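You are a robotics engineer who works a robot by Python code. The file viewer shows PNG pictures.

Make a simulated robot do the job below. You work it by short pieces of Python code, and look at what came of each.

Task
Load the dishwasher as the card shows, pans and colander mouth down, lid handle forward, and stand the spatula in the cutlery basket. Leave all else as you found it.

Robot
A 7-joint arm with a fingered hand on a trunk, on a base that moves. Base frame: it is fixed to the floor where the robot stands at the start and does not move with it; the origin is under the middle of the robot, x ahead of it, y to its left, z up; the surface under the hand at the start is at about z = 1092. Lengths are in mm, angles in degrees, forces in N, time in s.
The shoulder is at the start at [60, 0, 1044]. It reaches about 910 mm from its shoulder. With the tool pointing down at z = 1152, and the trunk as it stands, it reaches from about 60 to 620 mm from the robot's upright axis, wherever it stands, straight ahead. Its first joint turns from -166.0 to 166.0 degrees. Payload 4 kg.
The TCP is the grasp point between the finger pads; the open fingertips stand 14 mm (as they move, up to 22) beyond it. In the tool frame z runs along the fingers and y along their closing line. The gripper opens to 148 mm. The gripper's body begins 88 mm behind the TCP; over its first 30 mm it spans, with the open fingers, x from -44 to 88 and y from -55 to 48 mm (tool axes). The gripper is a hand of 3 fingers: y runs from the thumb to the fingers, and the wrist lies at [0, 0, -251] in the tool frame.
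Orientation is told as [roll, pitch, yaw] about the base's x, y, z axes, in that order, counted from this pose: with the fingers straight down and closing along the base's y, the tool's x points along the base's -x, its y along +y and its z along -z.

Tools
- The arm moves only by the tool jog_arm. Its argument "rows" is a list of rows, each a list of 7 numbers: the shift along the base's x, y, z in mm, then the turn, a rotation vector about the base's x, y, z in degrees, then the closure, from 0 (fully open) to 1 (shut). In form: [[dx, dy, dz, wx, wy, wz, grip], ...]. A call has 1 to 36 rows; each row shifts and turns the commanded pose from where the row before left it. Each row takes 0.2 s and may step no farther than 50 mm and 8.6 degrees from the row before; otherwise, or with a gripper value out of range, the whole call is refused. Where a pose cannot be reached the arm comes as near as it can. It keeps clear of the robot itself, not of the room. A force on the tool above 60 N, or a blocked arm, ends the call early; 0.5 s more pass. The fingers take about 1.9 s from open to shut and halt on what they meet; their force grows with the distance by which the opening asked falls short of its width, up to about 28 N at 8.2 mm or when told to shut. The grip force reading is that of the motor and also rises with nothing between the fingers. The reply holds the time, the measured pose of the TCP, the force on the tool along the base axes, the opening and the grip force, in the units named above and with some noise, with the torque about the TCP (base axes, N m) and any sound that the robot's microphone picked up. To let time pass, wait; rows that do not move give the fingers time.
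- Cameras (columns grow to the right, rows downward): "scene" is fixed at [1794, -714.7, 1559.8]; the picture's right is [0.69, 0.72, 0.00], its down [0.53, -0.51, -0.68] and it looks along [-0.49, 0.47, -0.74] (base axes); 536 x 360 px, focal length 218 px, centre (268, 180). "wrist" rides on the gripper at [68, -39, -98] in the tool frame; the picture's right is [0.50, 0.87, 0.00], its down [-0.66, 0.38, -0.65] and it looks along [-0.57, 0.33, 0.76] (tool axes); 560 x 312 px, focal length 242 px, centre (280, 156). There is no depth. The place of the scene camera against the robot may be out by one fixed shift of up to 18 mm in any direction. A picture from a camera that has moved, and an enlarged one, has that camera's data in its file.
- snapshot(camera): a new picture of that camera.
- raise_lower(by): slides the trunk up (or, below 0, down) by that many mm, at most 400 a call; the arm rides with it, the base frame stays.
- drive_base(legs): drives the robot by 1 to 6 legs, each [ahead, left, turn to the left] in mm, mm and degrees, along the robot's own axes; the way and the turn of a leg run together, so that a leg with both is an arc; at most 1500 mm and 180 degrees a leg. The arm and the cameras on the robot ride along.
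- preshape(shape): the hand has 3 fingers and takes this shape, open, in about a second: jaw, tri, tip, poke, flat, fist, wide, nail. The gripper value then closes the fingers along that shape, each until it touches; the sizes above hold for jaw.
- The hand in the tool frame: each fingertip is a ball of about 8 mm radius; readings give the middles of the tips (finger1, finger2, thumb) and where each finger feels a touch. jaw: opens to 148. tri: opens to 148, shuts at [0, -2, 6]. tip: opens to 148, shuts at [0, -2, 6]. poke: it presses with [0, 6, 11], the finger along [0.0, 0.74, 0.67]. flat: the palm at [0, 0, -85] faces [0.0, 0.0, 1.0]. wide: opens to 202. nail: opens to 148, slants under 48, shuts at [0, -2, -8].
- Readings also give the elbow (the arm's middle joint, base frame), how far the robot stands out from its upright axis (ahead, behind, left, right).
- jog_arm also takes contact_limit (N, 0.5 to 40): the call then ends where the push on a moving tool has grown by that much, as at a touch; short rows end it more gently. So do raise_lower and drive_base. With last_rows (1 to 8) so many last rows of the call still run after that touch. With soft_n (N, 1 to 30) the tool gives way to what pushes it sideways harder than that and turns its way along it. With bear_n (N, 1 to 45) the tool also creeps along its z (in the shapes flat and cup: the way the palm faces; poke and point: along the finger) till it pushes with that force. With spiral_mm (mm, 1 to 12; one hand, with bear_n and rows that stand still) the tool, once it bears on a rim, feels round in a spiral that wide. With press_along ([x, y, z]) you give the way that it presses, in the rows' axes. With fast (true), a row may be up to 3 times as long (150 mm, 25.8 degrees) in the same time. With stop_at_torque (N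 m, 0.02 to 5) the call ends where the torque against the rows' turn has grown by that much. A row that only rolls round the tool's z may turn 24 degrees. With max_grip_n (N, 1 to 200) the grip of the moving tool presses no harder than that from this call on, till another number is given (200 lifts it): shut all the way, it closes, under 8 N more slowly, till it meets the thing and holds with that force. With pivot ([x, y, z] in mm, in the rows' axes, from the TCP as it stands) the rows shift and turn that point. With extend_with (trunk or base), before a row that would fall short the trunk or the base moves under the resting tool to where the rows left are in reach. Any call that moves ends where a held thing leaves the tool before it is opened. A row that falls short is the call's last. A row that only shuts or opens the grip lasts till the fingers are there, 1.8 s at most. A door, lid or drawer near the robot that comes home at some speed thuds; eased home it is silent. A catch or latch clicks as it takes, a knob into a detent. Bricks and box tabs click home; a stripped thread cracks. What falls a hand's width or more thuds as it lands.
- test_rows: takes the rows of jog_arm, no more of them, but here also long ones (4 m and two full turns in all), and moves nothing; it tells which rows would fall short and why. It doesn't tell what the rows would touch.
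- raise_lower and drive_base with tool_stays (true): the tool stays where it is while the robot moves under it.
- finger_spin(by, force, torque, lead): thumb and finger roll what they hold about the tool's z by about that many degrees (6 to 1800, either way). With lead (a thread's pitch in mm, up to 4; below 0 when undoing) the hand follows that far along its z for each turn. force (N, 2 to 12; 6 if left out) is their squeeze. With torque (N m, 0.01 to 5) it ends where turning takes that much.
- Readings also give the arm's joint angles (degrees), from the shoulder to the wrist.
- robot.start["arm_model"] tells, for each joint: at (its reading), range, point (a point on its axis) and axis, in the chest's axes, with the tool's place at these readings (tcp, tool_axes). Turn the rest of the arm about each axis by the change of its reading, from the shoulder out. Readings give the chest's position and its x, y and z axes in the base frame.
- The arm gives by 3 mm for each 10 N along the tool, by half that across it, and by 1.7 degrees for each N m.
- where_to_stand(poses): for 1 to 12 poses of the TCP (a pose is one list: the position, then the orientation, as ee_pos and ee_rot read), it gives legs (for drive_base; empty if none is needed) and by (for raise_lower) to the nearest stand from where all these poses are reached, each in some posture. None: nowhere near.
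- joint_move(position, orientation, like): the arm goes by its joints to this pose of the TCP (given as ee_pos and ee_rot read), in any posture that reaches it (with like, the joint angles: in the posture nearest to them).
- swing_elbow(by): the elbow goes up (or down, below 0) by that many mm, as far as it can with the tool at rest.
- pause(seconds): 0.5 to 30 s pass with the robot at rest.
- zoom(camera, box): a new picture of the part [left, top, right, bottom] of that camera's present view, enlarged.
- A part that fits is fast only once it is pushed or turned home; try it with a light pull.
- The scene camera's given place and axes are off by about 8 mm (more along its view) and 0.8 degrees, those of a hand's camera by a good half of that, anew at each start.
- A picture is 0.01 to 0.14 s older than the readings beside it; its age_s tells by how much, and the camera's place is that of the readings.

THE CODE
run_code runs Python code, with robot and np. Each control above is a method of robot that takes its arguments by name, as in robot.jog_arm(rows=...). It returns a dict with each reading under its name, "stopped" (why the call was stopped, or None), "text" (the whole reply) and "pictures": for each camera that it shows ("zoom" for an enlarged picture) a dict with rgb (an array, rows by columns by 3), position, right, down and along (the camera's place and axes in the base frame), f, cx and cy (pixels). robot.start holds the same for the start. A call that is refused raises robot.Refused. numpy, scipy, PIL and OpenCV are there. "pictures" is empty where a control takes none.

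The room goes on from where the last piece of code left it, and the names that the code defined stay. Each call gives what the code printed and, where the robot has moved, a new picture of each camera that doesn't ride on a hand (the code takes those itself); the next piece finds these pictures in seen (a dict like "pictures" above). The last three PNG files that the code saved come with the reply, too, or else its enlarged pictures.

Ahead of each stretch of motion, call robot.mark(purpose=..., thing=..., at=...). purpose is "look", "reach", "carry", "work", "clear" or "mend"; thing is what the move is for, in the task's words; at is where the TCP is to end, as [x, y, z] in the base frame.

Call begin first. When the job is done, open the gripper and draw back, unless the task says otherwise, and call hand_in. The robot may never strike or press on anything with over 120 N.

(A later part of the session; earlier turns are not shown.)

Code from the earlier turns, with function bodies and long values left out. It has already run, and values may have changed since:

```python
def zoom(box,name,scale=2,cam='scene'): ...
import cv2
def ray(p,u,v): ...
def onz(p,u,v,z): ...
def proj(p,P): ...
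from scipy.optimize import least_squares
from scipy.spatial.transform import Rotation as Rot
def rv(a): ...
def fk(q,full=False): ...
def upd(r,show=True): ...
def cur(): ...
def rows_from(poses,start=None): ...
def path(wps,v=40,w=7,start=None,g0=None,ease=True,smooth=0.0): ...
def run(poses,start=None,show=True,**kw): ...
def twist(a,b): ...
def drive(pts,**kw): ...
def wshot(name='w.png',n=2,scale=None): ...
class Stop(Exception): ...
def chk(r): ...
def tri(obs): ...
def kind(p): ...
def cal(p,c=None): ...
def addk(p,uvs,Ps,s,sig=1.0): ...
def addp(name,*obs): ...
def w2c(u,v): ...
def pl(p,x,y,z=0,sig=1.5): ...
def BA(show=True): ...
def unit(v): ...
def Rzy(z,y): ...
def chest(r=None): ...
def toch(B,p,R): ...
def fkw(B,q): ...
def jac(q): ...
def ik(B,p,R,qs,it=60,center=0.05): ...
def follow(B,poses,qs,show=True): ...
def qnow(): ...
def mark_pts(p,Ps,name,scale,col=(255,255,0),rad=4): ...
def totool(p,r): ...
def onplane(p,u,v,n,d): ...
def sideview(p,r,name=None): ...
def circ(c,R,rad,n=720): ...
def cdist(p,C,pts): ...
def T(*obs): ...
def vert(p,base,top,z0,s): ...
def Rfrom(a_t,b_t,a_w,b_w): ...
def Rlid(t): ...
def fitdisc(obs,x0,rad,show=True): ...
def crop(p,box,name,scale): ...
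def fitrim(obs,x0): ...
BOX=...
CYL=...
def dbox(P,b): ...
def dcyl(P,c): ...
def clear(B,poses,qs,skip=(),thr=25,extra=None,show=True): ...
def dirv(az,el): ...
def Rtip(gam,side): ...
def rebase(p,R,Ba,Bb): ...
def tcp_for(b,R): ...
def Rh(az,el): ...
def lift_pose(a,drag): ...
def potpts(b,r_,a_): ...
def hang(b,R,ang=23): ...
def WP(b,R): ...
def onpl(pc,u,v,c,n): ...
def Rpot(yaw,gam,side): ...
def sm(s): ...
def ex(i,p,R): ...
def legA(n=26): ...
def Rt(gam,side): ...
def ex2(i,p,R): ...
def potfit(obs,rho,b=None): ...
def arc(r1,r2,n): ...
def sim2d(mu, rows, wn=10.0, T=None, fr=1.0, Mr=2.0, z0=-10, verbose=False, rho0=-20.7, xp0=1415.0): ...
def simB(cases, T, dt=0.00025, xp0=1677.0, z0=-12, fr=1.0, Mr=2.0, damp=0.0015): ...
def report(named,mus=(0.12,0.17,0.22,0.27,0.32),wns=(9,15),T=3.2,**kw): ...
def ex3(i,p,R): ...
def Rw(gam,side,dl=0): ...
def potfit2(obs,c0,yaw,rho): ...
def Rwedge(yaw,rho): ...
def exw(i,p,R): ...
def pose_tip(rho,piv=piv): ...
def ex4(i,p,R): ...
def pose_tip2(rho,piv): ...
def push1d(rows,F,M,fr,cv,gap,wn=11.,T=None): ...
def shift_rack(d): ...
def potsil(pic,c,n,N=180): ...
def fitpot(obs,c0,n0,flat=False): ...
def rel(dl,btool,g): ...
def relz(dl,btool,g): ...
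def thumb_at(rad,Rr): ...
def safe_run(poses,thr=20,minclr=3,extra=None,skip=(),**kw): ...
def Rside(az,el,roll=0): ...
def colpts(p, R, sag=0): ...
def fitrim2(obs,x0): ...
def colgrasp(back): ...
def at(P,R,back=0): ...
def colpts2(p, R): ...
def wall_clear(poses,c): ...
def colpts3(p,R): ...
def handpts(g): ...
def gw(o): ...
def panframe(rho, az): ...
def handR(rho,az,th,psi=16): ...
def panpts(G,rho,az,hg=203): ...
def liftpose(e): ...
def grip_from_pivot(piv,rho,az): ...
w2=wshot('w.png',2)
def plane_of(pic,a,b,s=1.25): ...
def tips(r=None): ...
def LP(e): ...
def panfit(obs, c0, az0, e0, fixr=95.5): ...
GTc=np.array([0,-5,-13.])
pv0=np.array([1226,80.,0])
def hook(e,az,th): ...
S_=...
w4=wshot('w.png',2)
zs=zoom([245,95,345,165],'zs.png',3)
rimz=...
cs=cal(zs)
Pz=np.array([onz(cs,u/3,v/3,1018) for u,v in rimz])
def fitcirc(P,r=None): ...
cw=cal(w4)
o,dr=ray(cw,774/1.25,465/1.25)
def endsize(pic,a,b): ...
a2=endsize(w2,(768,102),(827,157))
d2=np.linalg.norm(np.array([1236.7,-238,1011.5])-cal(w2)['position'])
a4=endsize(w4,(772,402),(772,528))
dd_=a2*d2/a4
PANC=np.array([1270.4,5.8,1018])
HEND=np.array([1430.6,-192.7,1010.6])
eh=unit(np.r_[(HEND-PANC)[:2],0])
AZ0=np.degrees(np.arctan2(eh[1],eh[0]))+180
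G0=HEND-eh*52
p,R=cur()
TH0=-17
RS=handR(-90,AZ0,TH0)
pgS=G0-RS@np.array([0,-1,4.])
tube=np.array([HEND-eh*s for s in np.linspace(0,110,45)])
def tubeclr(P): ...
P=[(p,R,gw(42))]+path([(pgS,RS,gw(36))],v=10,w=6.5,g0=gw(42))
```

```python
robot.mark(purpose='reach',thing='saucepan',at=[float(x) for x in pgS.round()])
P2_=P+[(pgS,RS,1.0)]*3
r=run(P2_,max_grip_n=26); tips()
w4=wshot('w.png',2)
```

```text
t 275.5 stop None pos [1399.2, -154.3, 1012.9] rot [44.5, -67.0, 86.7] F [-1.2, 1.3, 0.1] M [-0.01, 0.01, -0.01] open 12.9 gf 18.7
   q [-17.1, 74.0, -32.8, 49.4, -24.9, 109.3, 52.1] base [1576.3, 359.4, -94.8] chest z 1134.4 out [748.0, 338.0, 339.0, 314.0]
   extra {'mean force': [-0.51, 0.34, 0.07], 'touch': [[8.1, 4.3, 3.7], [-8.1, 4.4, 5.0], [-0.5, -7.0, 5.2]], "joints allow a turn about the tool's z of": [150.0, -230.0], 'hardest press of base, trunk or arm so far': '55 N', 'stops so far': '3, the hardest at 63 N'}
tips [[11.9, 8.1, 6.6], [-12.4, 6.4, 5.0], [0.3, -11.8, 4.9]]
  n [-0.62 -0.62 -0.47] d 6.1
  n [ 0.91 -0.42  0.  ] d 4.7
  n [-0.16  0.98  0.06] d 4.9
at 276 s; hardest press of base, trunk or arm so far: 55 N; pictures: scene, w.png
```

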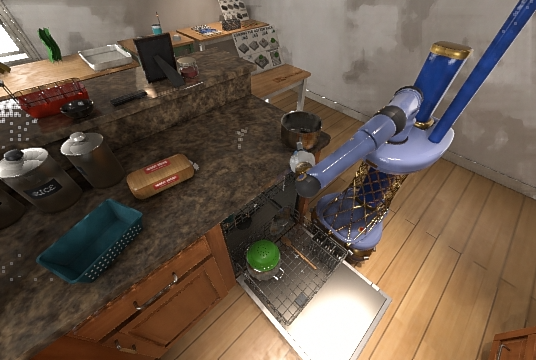

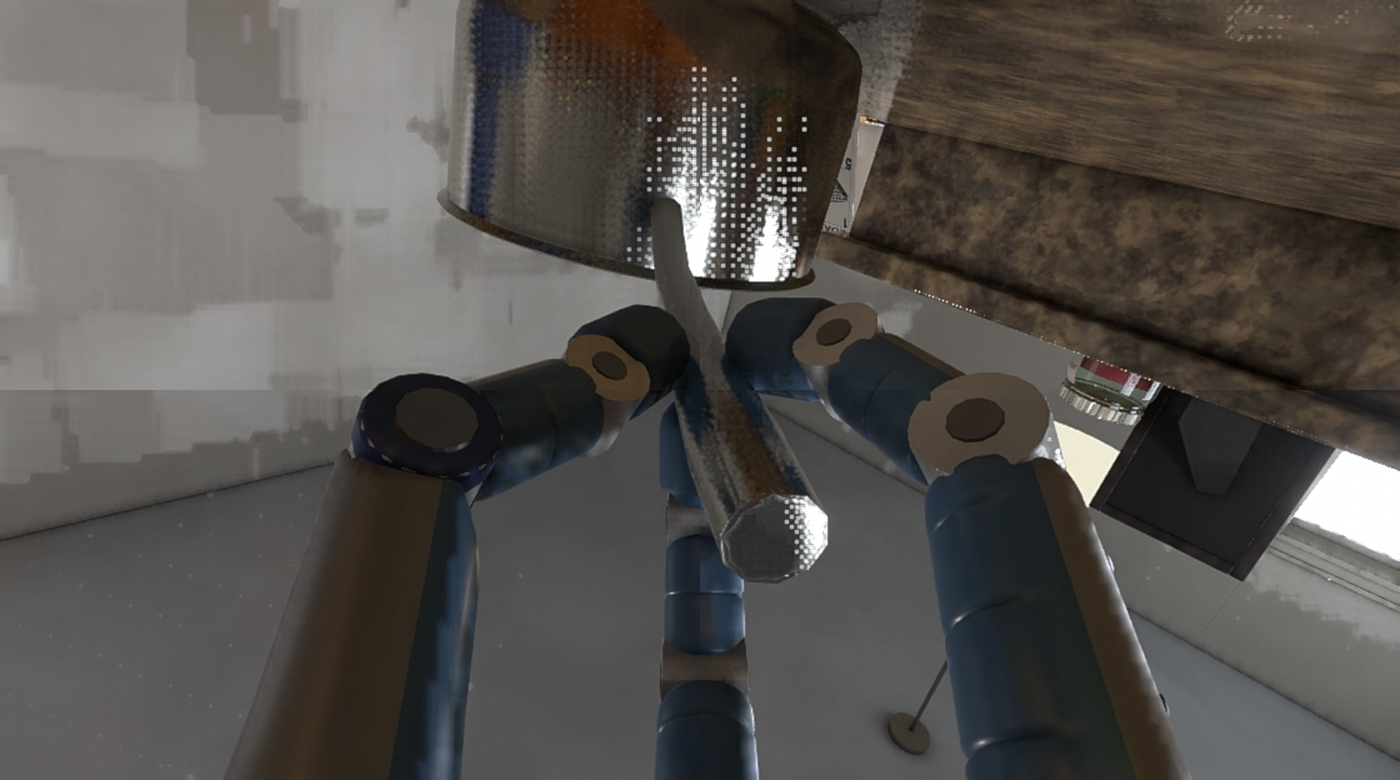

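```python
GT=np.array([0,0.5,5.]); p,R=cur(); Gn=p+R@GT; f_=dirv(AZ0,0)
def LP(e,dz=0):
    er=np.radians(e); G=Gn+f_*(284.5-(284.5*np.cos(er)-86.5*np.sin(er)))+np.array([0,0,284.5*np.sin(er)+86.5*np.cos(er)-86.5+dz])
    R_=handR(e-90,AZ0,TH0); return (G-R_@GT,R_,1.0)
Pall=[LP(e) for e in (1.5,4,8,13,18,24,30,36,42,48,53,58,62,66)]+[LP(69,1),LP(71.5,5),LP(73,12),LP(74,22),LP(74,30),LP(74,33)]
robot.mark(purpose='carry',thing='saucepan',at=[1650,-175,235])
r=safe_run(Pall,thr=40,skip=('pan',),max_grip_n=28); tips()
w4=wshot('w.png',2); zs=zoom([225,55,345,145],'zs.png',3)
```

```text
worst 0.0 end [ 16.  10. -45.  80.   9.  88.   2.] min [-22.   9. -48.  52. -23.  80.   1.] max [ 16.  72. -35.  89.   9. 107.  51.] elbow [1519.  229. 1461.]
  n 20 close: {}
t 280.5 stop None pos [1215.0, 73.4, 1260.0] rot [4.5, 1.4, 113.7] F [0.4, -0.4, -7.8] M [0.01, 0.02, 0.01] open 12.1 gf 28.4
   q [15.7, 9.8, -44.4, 80.7, 8.2, 87.8, 2.2] base [1576.3, 359.4, -94.8] chest z 1134.4 out [373.0, 338.0, 339.0, 388.0]
   extra {'touch': [[8.4, 4.9, 5.7], [-7.3, 4.6, 5.0], [0.1, -7.6, 5.1]], "joints allow a turn about the tool's z of": [210.0, -180.0], 'hardest press of base, trunk or arm so far': '55 N', 'stops so far': '3, the hardest at 63 N'}
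tips [[11.9, 8.1, 6.6], [-12.4, 6.4, 5.0], [0.3, -11.8, 4.9]]
  n [-0.73 -0.66 -0.19] d 4.8
  n [ 0.94 -0.33  0.  ] d 5.4
  n [-0.05  1.    0.05] d 4.2
at 280 s; hardest press of base, trunk or arm so far: 55 N; pictures: scene, w.png, zs.png
```

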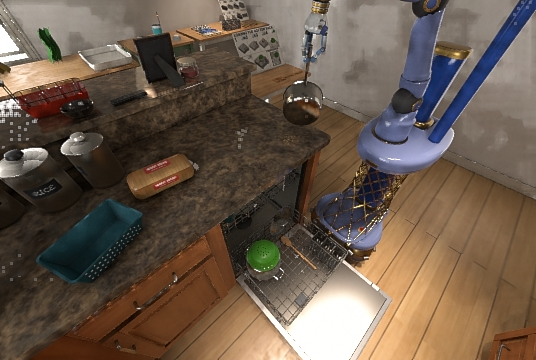

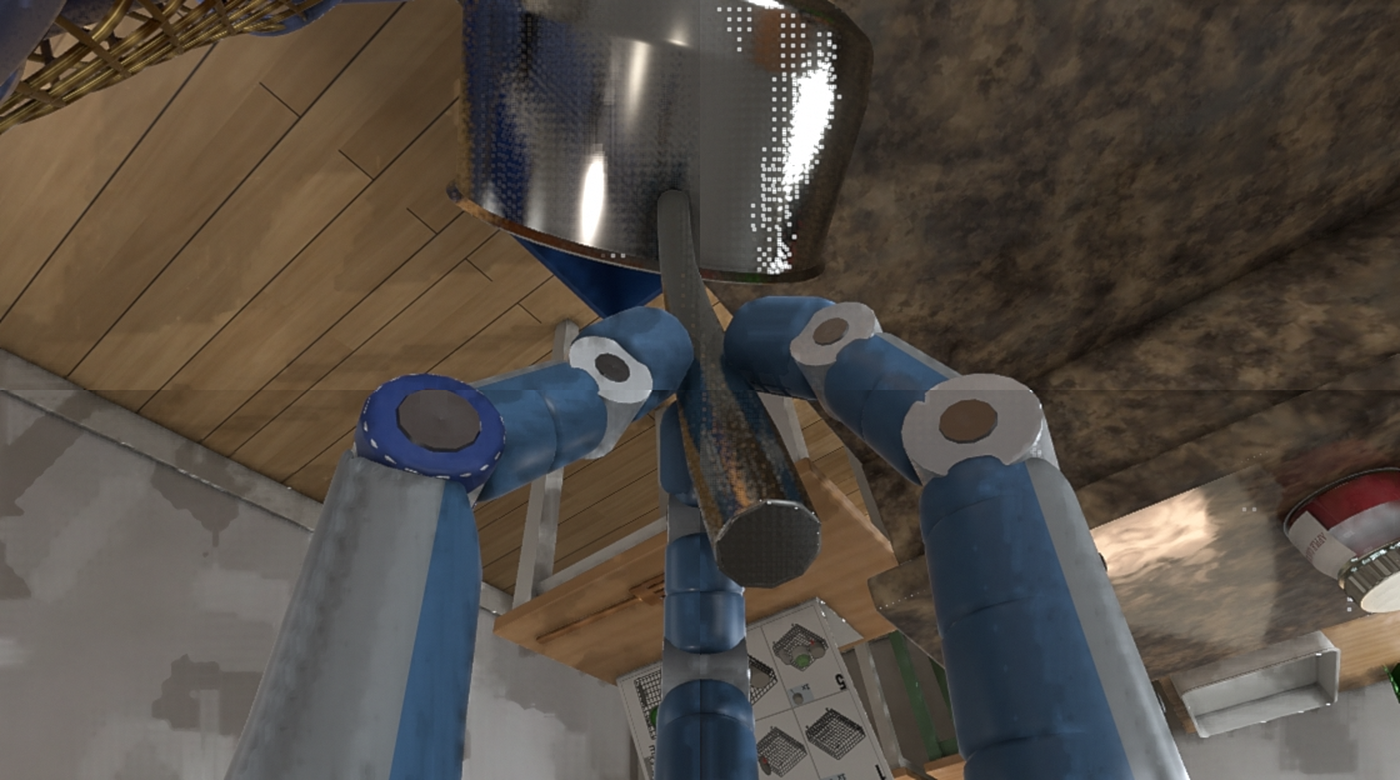

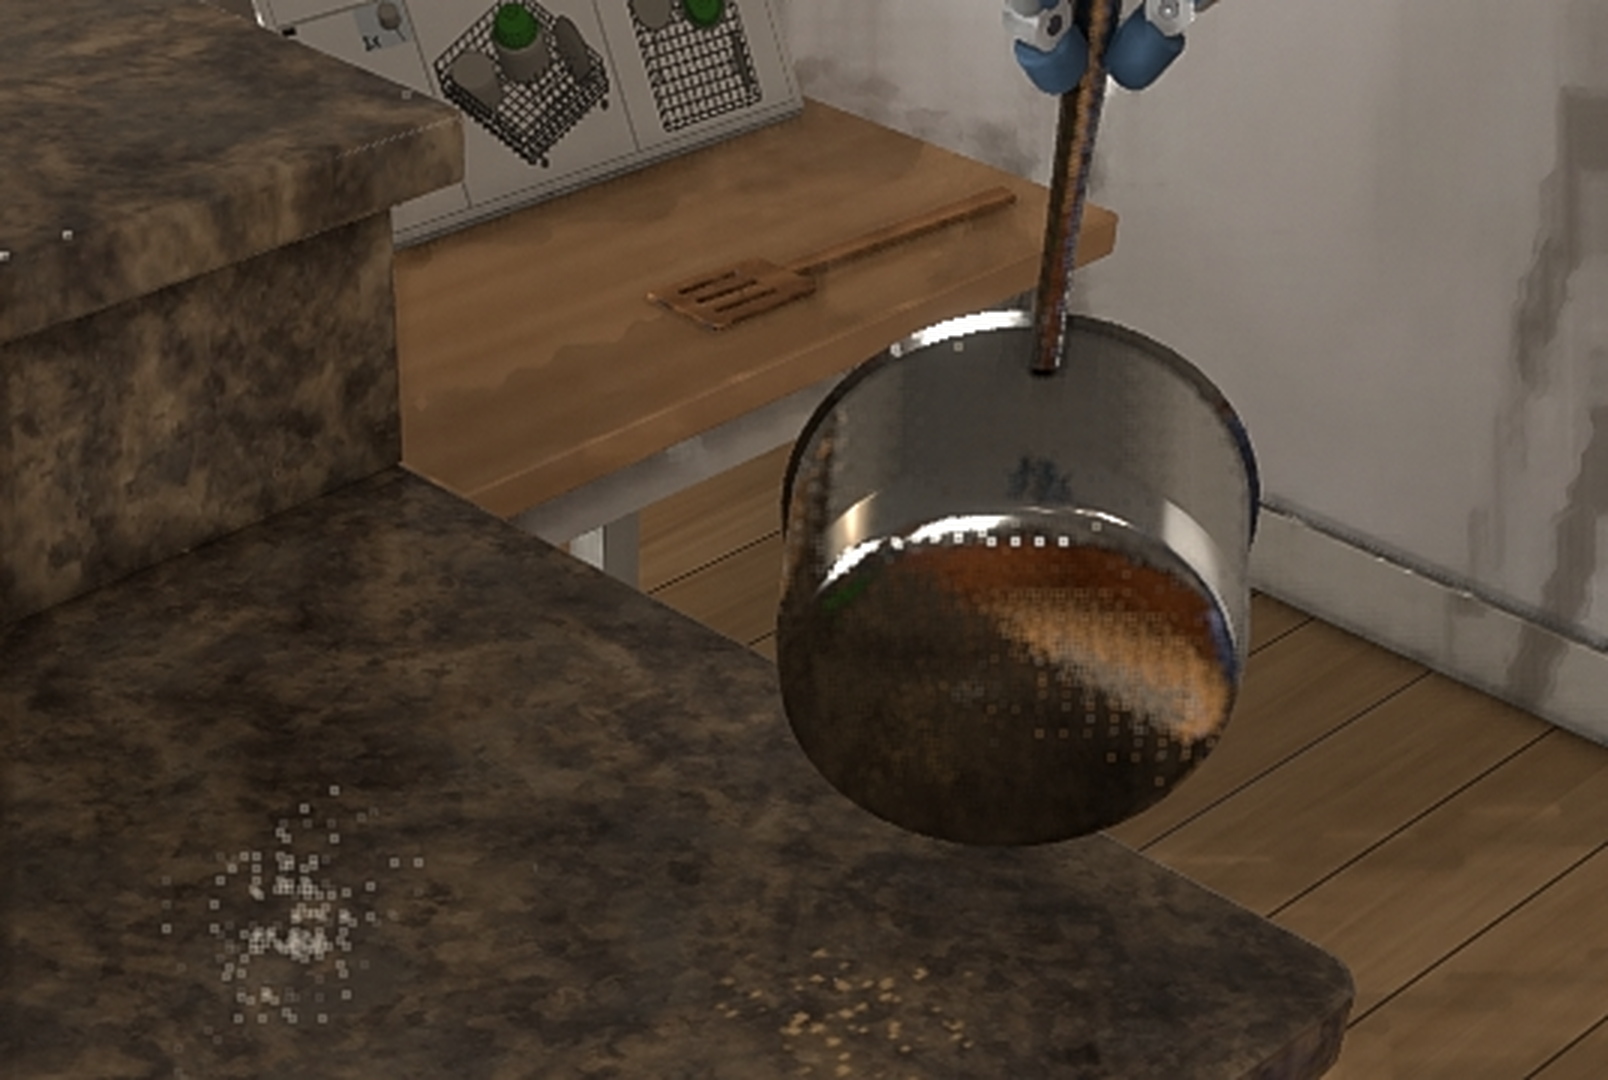

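```python
zc5=zoom([235,230,385,312],'zc.png',3,cam='wrist')
zsp_w=zoom([190,210,300,275],'zw.png',3,cam='wrist')
zsp_s=zoom([266,64,312,88],'zs.png',3)
```

```text
at 280 s; hardest press of base, trunk or arm so far: 55 N; pictures: zc.png, zw.png, zs.png
```

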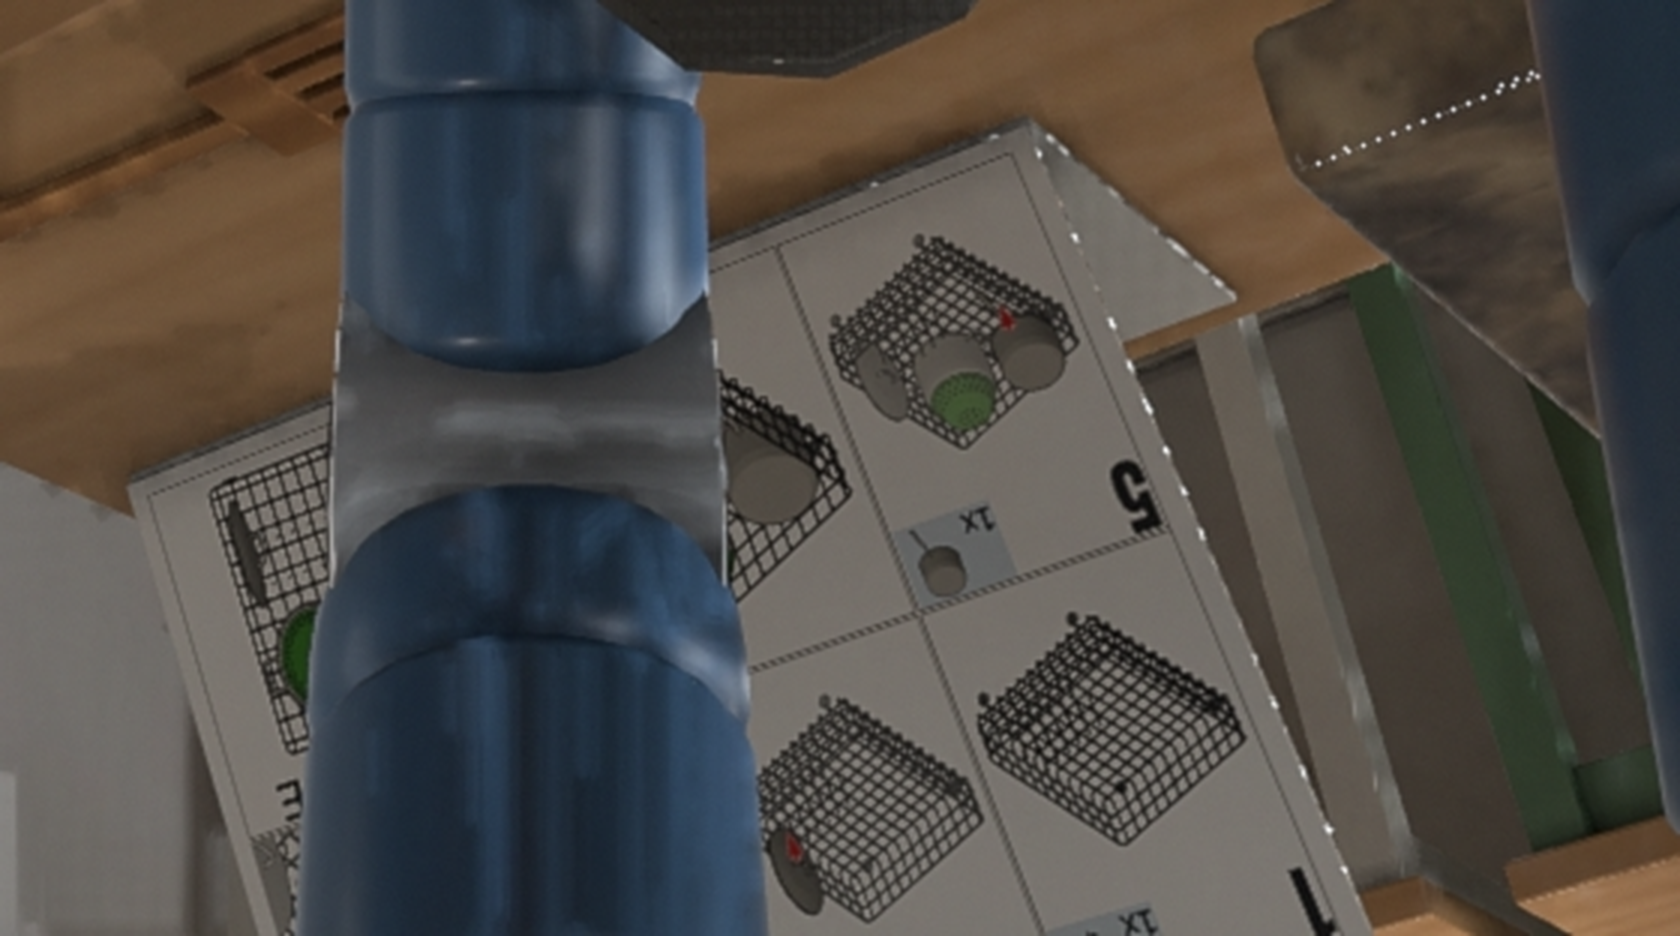

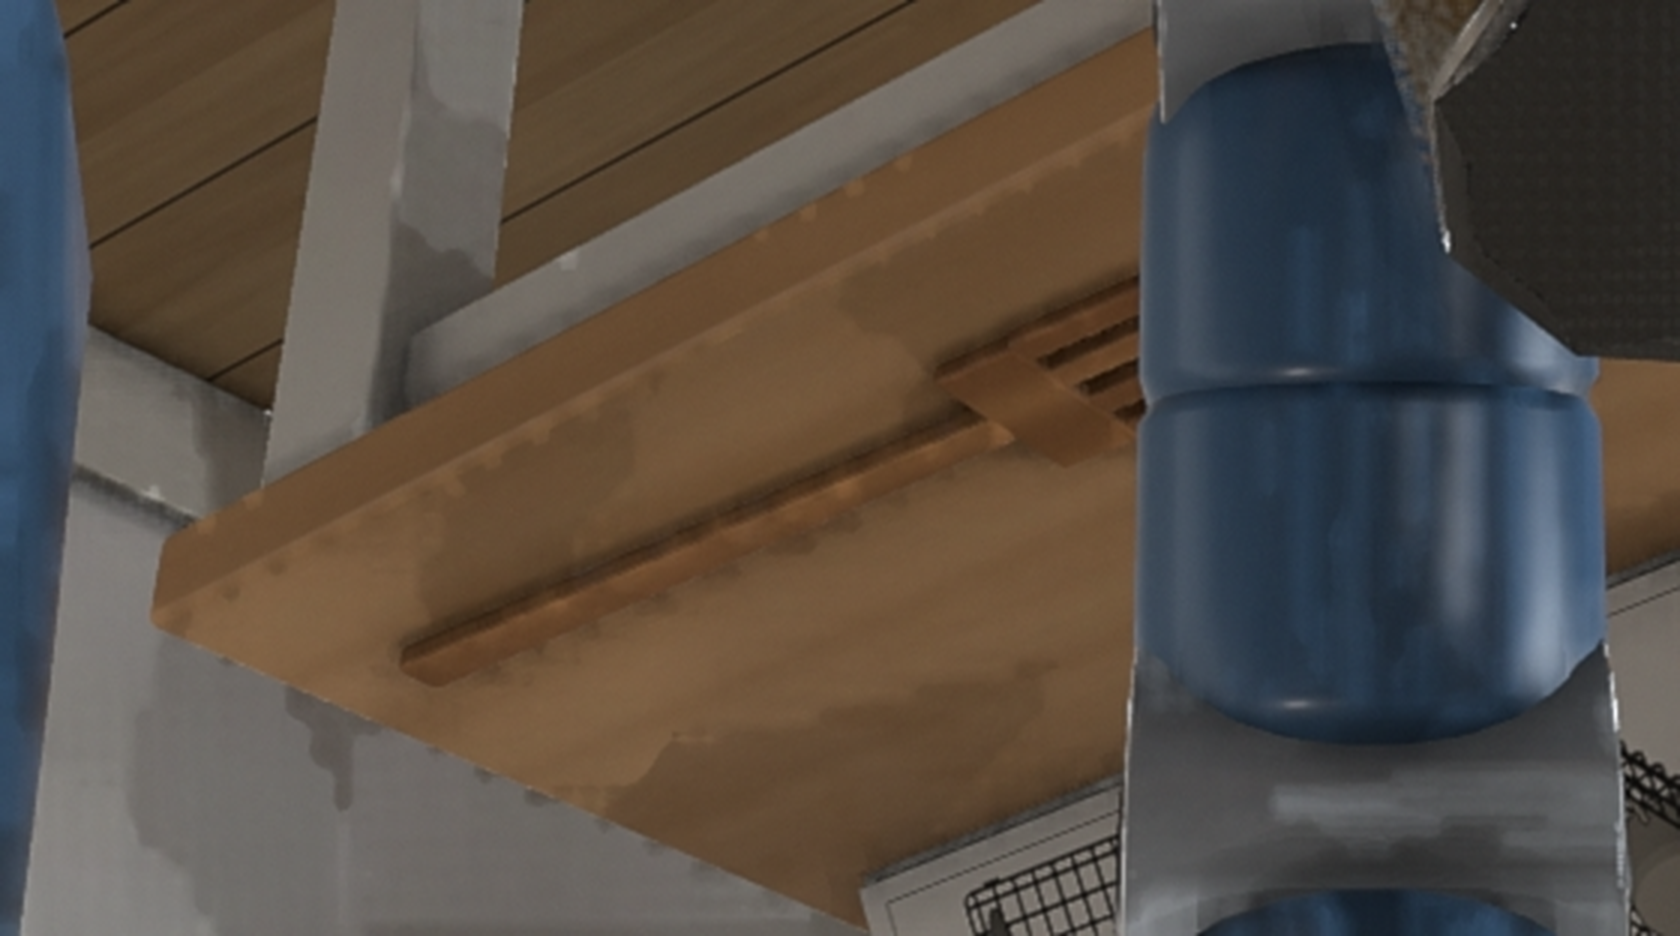

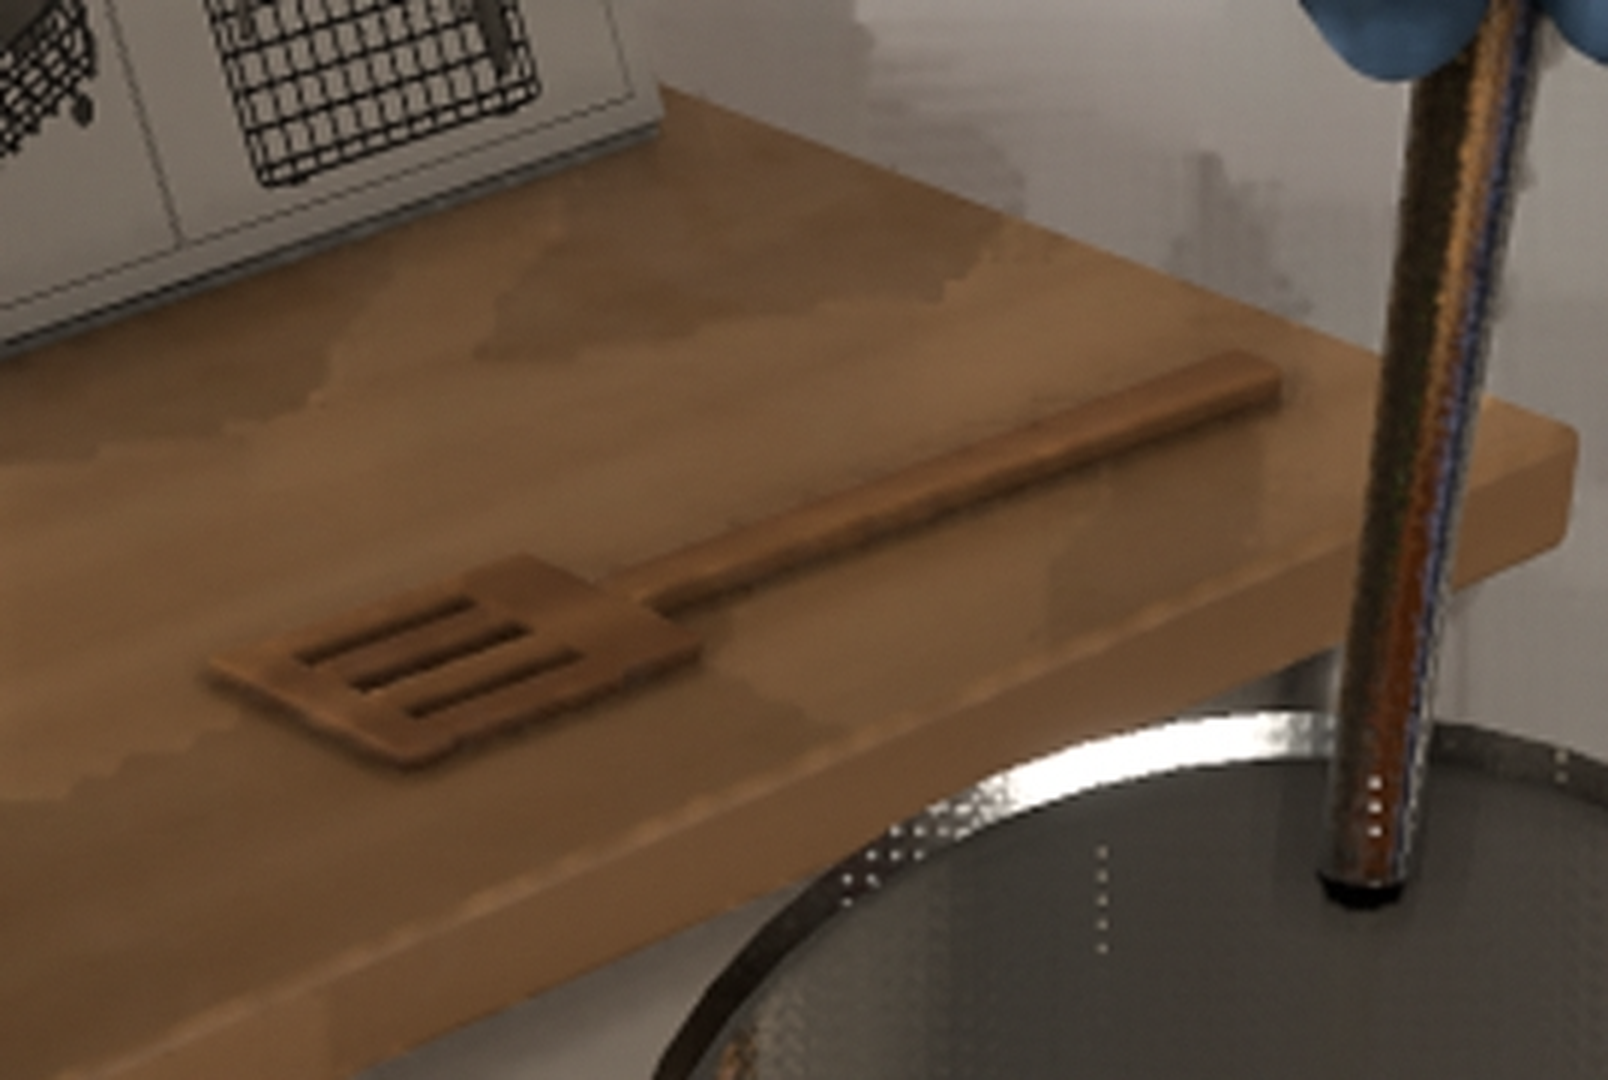

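```python
CYL.pop('pan',None)
def HP(G,rho_h,az,th=-17):  # hand pose from its own tilt
    R_=handR(rho_h+th,az,th); return (np.asarray(G,float)-R_@GT,R_,1.0)
p,R=cur()
W_=[HP((1350,-30,1262),2,116),HP((1510,-170,1250),5,100),HP((1590,-280,1170),10,91),HP((1606,-335,1060),14,90)]
P=path(W_,v=38,w=5,smooth=1.5)
def exh(i,p_,R_):
    az=np.interp(i,[0,len(P)*0.7,len(P)],[129,91,90]); return panpts(p_+R_@GT,-15,az)
t=robot.test_rows(rows=rows_from(P))['text']; print(t)
Q=clear(chest(),P,qnow(),thr=45,extra=exh)
```

```text
every row is in reach
fingertips at the last pose, as now bent (base frame): [[1597.0, -344.0, 1063.0], [1604.0, -321.0, 1058.0], [1619.0, -338.0, 1060.0]]
worst 0.0 end [-26.  46. -31.  62.  19.  64. 101.] min [-26.   4. -43.  61.   1.  64.   7.] max [ 14.  46. -24.  85.  19.  87. 101.] elbow [1650.   46. 1346.]
  n 19 close: {'counter': (35, 'held', 0)}
at 280 s; hardest press of base, trunk or arm so far: 55 N; pictures: scene
```

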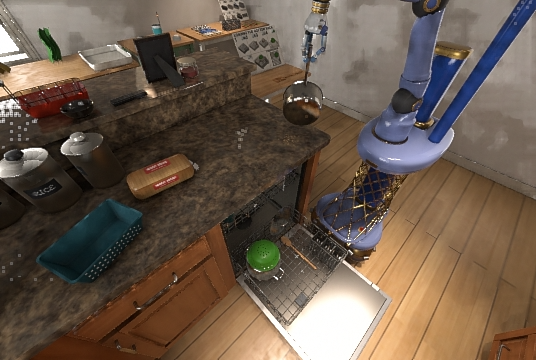

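```python
robot.mark(purpose='carry',thing='saucepan',at=[1650,-175,235])
chk(run(P)); tips()
r=upd(robot.raise_lower(by=-400)); tips()
w4=wshot('w.png',2); zs=zoom([238,205,350,310],'rack.png',3)
```

```text
t 285.6 stop None pos [1607.5, -333.0, 1066.1] rot [0.7, 14.1, 74.1] F [-0.2, -0.5, -6.8] M [0.15, -0.01, 0.02] open 12.2 gf 27.7
   q [-22.2, 44.2, -22.9, 62.3, 12.0, 62.8, 104.1] base [1576.3, 359.4, -94.8] chest z 1134.1 out [759.0, 338.0, 340.0, 314.0]
   extra {'touch': [[9.1, 4.9, 6.4], [-7.1, 4.8, 4.9], [-0.3, -6.6, 5.6]], "joints allow a turn about the tool's z of": [80.0, -300.0], 'hardest press of base, trunk or arm so far': '55 N', 'stops so far': '3, the hardest at 63 N'}
tips [[11.9, 8.1, 6.6], [-11.2, 6.7, 3.8], [0.5, -11.6, 4.6]]
  n [-0.66 -0.75 -0.05] d 4.3
  n [ 0.88 -0.41  0.24] d 4.7
  n [-0.15  0.97  0.19] d 5.2
t 290.9 stop None pos [1606.4, -331.7, 667.8] rot [0.7, 14.2, 74.1] F [0.2, -0.3, -7.4] M [0.22, -0.02, -0.02] open 12.2 gf 28.1
   q [-22.5, 44.2, -23.5, 62.3, 12.5, 62.8, 103.9] base [1576.3, 359.4, -94.8] chest z 734.1 out [759.0, 338.0, 340.0, 314.0]
   extra {'touch': [[9.1, 5.2, 5.1], [-7.5, 5.5, 5.1], [-0.2, -7.1, 5.7]], 'hardest press of base, trunk or arm so far': '55 N', 'stops so far': '3, the hardest at 63 N'}
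tips [[11.9, 8.1, 6.6], [-11.2, 6.7, 3.8], [0.5, -11.6, 4.6]]
  n [-0.65 -0.67 -0.35] d 4.3
  n [ 0.9  -0.29  0.32] d 4.1
  n [-0.15  0.96  0.23] d 4.7
at 291 s; hardest press of base, trunk or arm so far: 55 N; pictures: scene, w.png, rack.png
```

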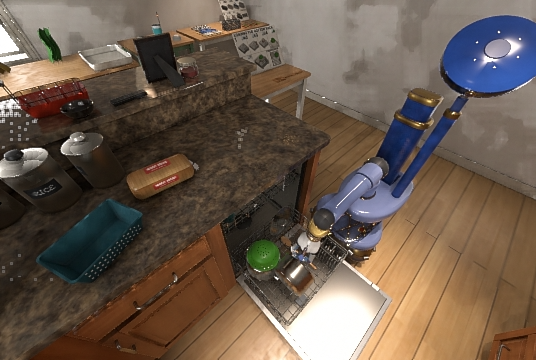

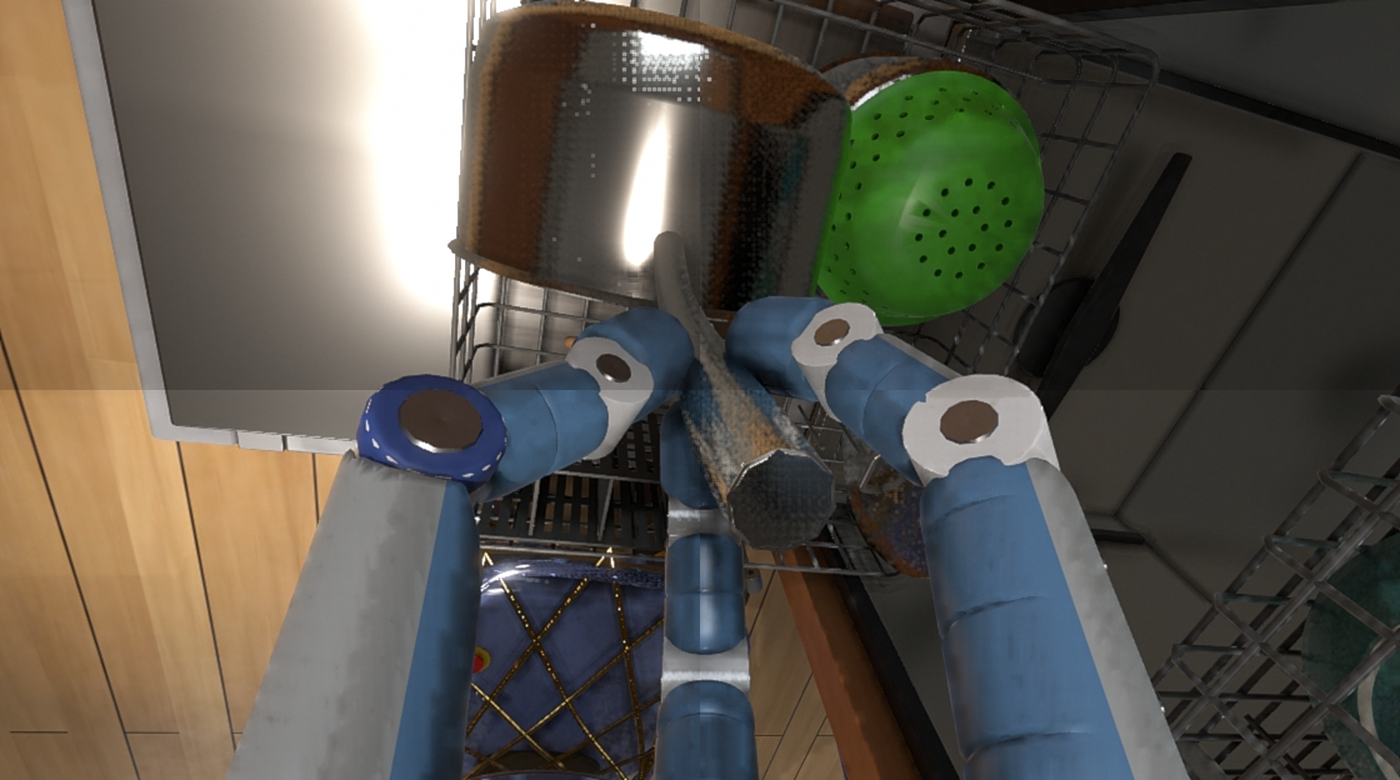

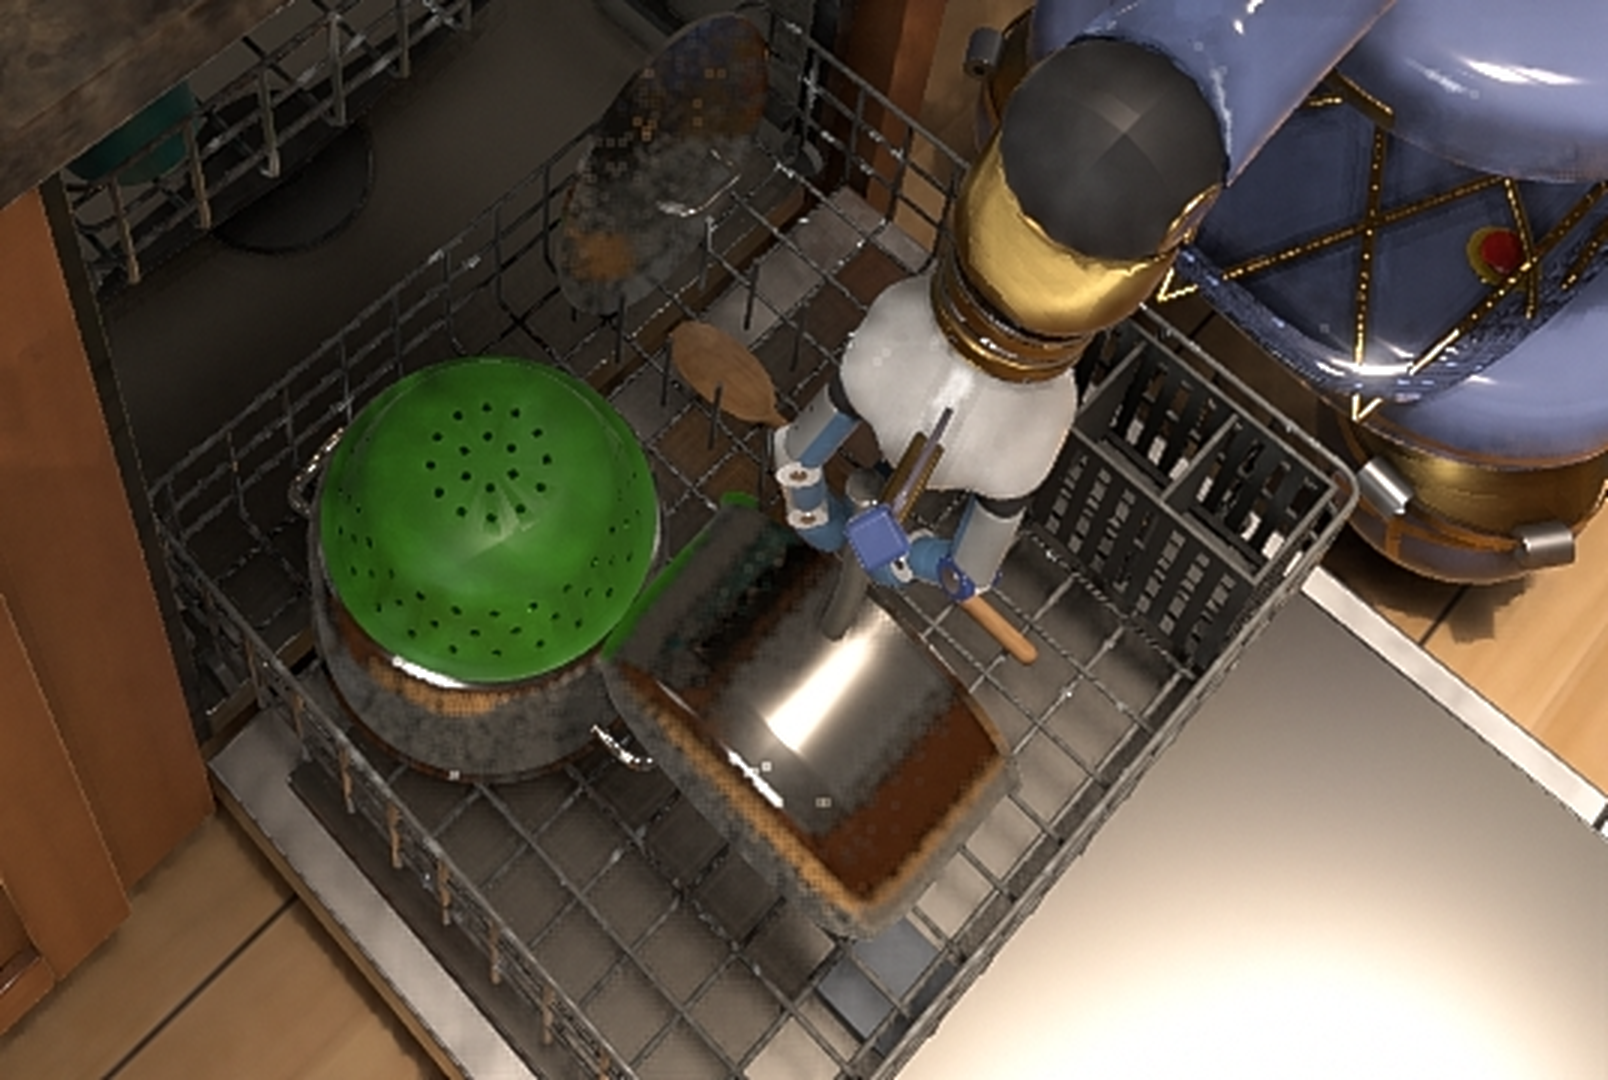

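```python
def panpose(G,x):  # x: rho, az, side tilt
    d,n,l=panframe(x[0],x[1]); Rs_=rv(dirv(x[1],0)*x[2]); return G-203*(Rs_@d)+8*(Rs_@n),Rs_@d,Rs_@n,Rs_@l
an_=np.linspace(0,2*np.pi,360,endpoint=False)
def ringof(G,x,dep=0,r=95.5):
    c,d,n,l=panpose(G,x); return c-dep*n+r*(np.cos(an_)[:,None]*d+np.sin(an_)[:,None]*l)
def fitpan(obs,x0,G,show=True):
    # obs: (pic,pts,scale,kind) kind 'rim' or 'sil' (outline of the whole body)
    def res(y):
        x=np.array(x0)+y[:3]-100; G_=G+y[3:]-100; out=list((y[3:]-100)/2.5)
        for pic,pts,s,k in obs:
            c=cal(pic); pts=np.array(pts,float)/s
            if k=='rim':
                uv=proj(c,ringof(G_,x)); out+=list(np.linalg.norm(uv[None]-pts[:,None],axis=2).min(1)*s/3)
            elif k=='end':
                cc,d,n,l=panpose(G_,x); out+=list((proj(c,G_+52*d)-pts[0])*s/6)
            else:
                uv=proj(c,np.r_[ringof(G_,x,8,90.5),ringof(G_,x,95,90.5),ringof(G_,x,101.4,87.9),ringof(G_,x,104,81.5)]); hull=cv2.convexHull((uv*s).astype(np.float32))
                out+=[cv2.pointPolygonTest(hull,(float(a*s),float(b*s)),True)/3 for a,b in pts]
        return np.array(out)
    o=least_squares(res,np.full(6,100.),diff_step=2e-3,loss='soft_l1'); x=np.array(x0)+o.x[:3]-100; G_=G+o.x[3:]-100
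    c,d,n,l=panpose(G_,x)
    if show: print('rho,az,side',x.round(1),'dG',(G_-G).round(1),'centre',c.round(1),'far rim',(c-95.5*d).round(1),'rms',np.sqrt(np.mean(o.fun**2)).round(2))
    return x,G_
p,R=cur(); Gn=p+R@GT
obs=[(w4,[(450,245),(500,272),(560,290),(630,307)],1.25,'rim'),(w4,[(463,150),(467,80),(485,25),(560,2),(660,12),(760,43),(830,80),(850,130),(835,210)],1.25,'sil'),(w4,[(780,498)],1.25,'end'),
     (zs,[(728,496),(900,605),(960,680),(1005,745),(1016,778)],3,'rim'),(zs,[(690,545),(640,605),(602,660),(625,725),(700,810),(780,885),(850,935),(900,905),(960,845)],3,'sil')]
xP,GP=fitpan(obs,[-10,90,0],Gn)
allp=lambda G,x: np.r_[ringof(G,x)[::6],ringof(G,x,95,90.5)[::6]]
mark_pts(zs,allp(GP,xP),'a.png',3); print(Gn.round(1))
```

```text
rho,az,side [-9.2 89.5  0.7] dG [-0.7  0.2 -4.4] centre [1602.9 -292.1  459.5] far rim [1601.9 -276.8  365.2] rms 1.37
[1605.5 -332.7  663. ]
at 291 s; hardest press of base, trunk or arm so far: 55 N; pictures: a.png
```

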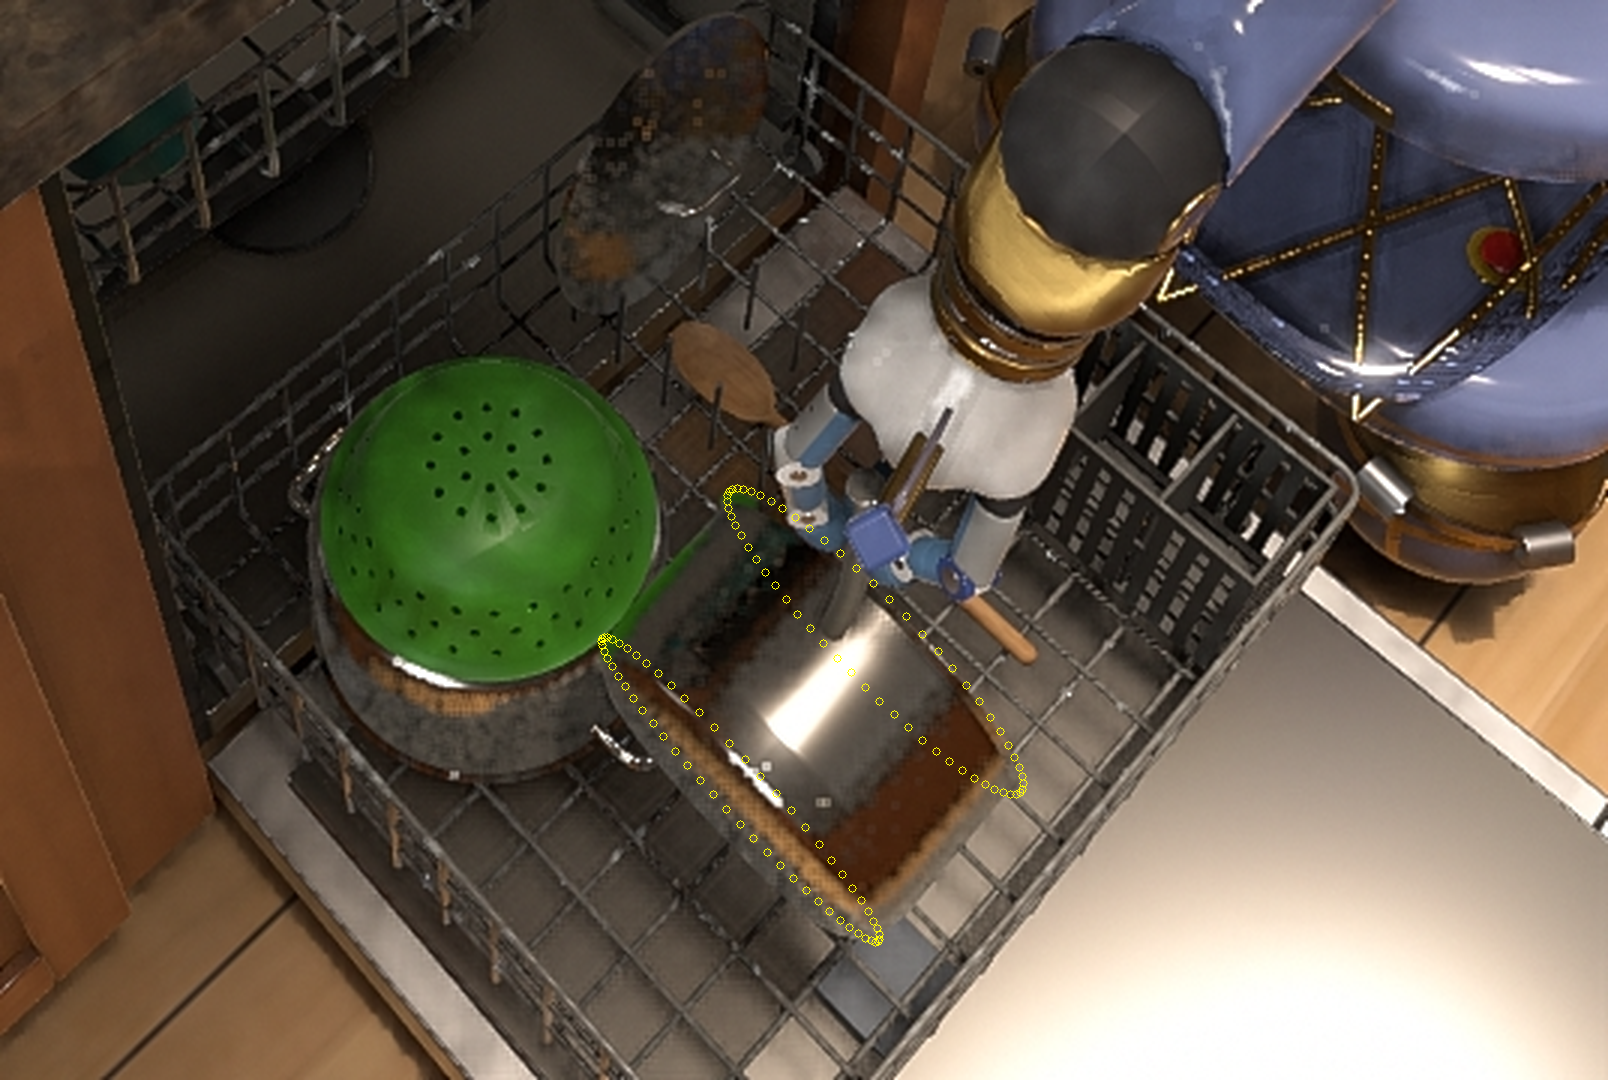

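```python
HG=207
def gfp(piv,rho,az):
    d,n,l=panframe(rho,az); return np.asarray(piv,float)+(HG+95.5)*d-8*n
SEQ=[(-3,90,(1607,-352),22),(4,90,(1607,-352),28),(12,90,(1607,-352),34),(20,90,(1607,-352),38),(28,89,(1607,-355),40),(36,88,(1607,-368),40),(44,87,(1606,-385),39),(52,85,(1604,-402),38),(60,83,(1602,-418),37),(68,81,(1600,-433),35),(75,79,(1599,-447),33),(81,78,(1598,-458),32),(86,78,(1598,-468),31)]
def seqpose(s,zf=204,g=1.0):
    rho,az,pv,rh=s; G=gfp([pv[0],pv[1],zf],rho,az); R_=handR(rho,az,rho-rh); return (G-R_@GT,R_,g)
PT3=[seqpose(s) for s in SEQ]
for s,P_ in zip(SEQ,PT3):
    pts=panpts(P_[0]+P_[1]@GT,s[0],s[1],HG); o={}
    for k in ('rackF','rackL','poth','pot','colr'):
        b=BOX.get(k) or CYL.get(k); o[k]=round(float((dbox(pts,b) if len(b)==6 else dcyl(pts,b)).min()))
    print(s,P_[0].round(),o)
Pd=path([(PT3[0][0]+[0,0,60],PT3[0][1],1.0),(PT3[0][0]+[0,0,10],PT3[0][1],1.0)],v=30,smooth=0.8)
print(robot.test_rows(rows=rows_from(Pd+PT3))['text'])
Q=clear(chest(),Pd+PT3,qnow(),thr=25); print(Q.round(0))
```

```text
(-3, 90, (1607, -352), 22) [1608. -374.  510.] {'rackF': 10, 'rackL': 18, 'poth': 12, 'pot': 24, 'colr': 35}
(4, 90, (1607, -352), 28) [1608. -337.  511.] {'rackF': 10, 'rackL': 25, 'poth': 12, 'pot': 24, 'colr': 34}
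(12, 90, (1607, -352), 34) [1608. -294.  506.] {'rackF': 10, 'rackL': 29, 'poth': 11, 'pot': 24, 'colr': 36}
(20, 90, (1607, -352), 38) [1608. -253.  495.] {'rackF': 10, 'rackL': 35, 'poth': 10, 'pot': 26, 'colr': 39}
(28, 89, (1607, -355), 40) [1610. -217.  479.] {'rackF': 9, 'rackL': 39, 'poth': 9, 'pot': 29, 'colr': 39}
(36, 88, (1607, -368), 40) [1614. -194.  457.] {'rackF': 8, 'rackL': 36, 'poth': 7, 'pot': 29, 'colr': 39}
(44, 87, (1606, -385), 39) [1617. -178.  431.] {'rackF': 7, 'rackL': 29, 'poth': 7, 'pot': 29, 'colr': 39}
(52, 85, (1604, -402), 38) [1625. -166.  401.] {'rackF': 6, 'rackL': 23, 'poth': 8, 'pot': 29, 'colr': 39}
(60, 83, (1602, -418), 37) [1634. -159.  366.] {'rackF': 5, 'rackL': 18, 'poth': 9, 'pot': 29, 'colr': 39}
(68, 81, (1600, -433), 35) [1644. -156.  329.] {'rackF': 3, 'rackL': 15, 'poth': 2, 'pot': 31, 'colr': 41}
(75, 79, (1599, -447), 33) [1654. -159.  294.] {'rackF': 0, 'rackL': 11, 'poth': -1, 'pot': 34, 'colr': 45}
(81, 78, (1598, -458), 32) [1660. -164.  263.] {'rackF': -1, 'rackL': 9, 'poth': 3, 'pot': 36, 'colr': 49}
(86, 78, (1598, -468), 31) [1661. -171.  237.] {'rackF': -1, 'rackL': 7, 'poth': 9, 'pot': 37, 'colr': 53}
every row is in reach
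fingertips at the last pose, as now bent (base frame): [[1652.0, -183.0, 235.0], [1659.0, -164.0, 225.0], [1673.0, -177.0, 235.0]]
worst 0.0 end [ 11.  84.  25. 109.  11. -43.  78.] min [-33.  39. -34.  64.  11. -49.  76.] max [ 11.  84.  25. 131.  40.  60. 103.] elbow [1495.  -30.  739.]
  n 20 close: {'rackF': (2, 'thumb2', 18), 'basket': (6, 'f23', 18), 'rackfloor': (11, 'f20', 19), 'spoon': (11, 'f20', 19)}
[[-24.  45. -25.  64.  14.  60. 103.]
 [-25.  47. -27.  65.  16.  55. 102.]
 [-26.  50. -29.  66.  18.  51. 101.]
 [-27.  52. -30.  67.  21.  46. 101.]
 [-28.  55. -31.  68.  23.  43.  99.]
 [-28.  58. -32.  68.  26.  41.  98.]
 [-29.  59. -33.  68.  28.  40.  97.]
 [-29.  60. -34.  68.  30.  39.  96.]
 [-33.  52. -32.  88.  35.  22.  89.]
 [-29.  44. -21. 105.  40.   3.  79.]
 [-14.  39.  -1. 117.  37. -15.  76.]
 [ -4.  39.  10. 126.  31. -28.  80.]
 [  1.  43.  16. 130.  26. -35.  83.]
 [  5.  47.  20. 131.  22. -39.  84.]
 [  8.  54.  22. 131.  20. -44.  85.]
 [  9.  61.  23. 129.  17. -48.  84.]
 [ 10.  68.  24. 124.  16. -49.  83.]
 [ 10.  74.  25. 119.  15. -47.  81.]
 [ 10.  79.  25. 114.  13. -46.  80.]
 [ 11.  84.  25. 109.  11. -43.  78.]]
at 291 s; hardest press of base, trunk or arm so far: 55 N; pictures: scene
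```

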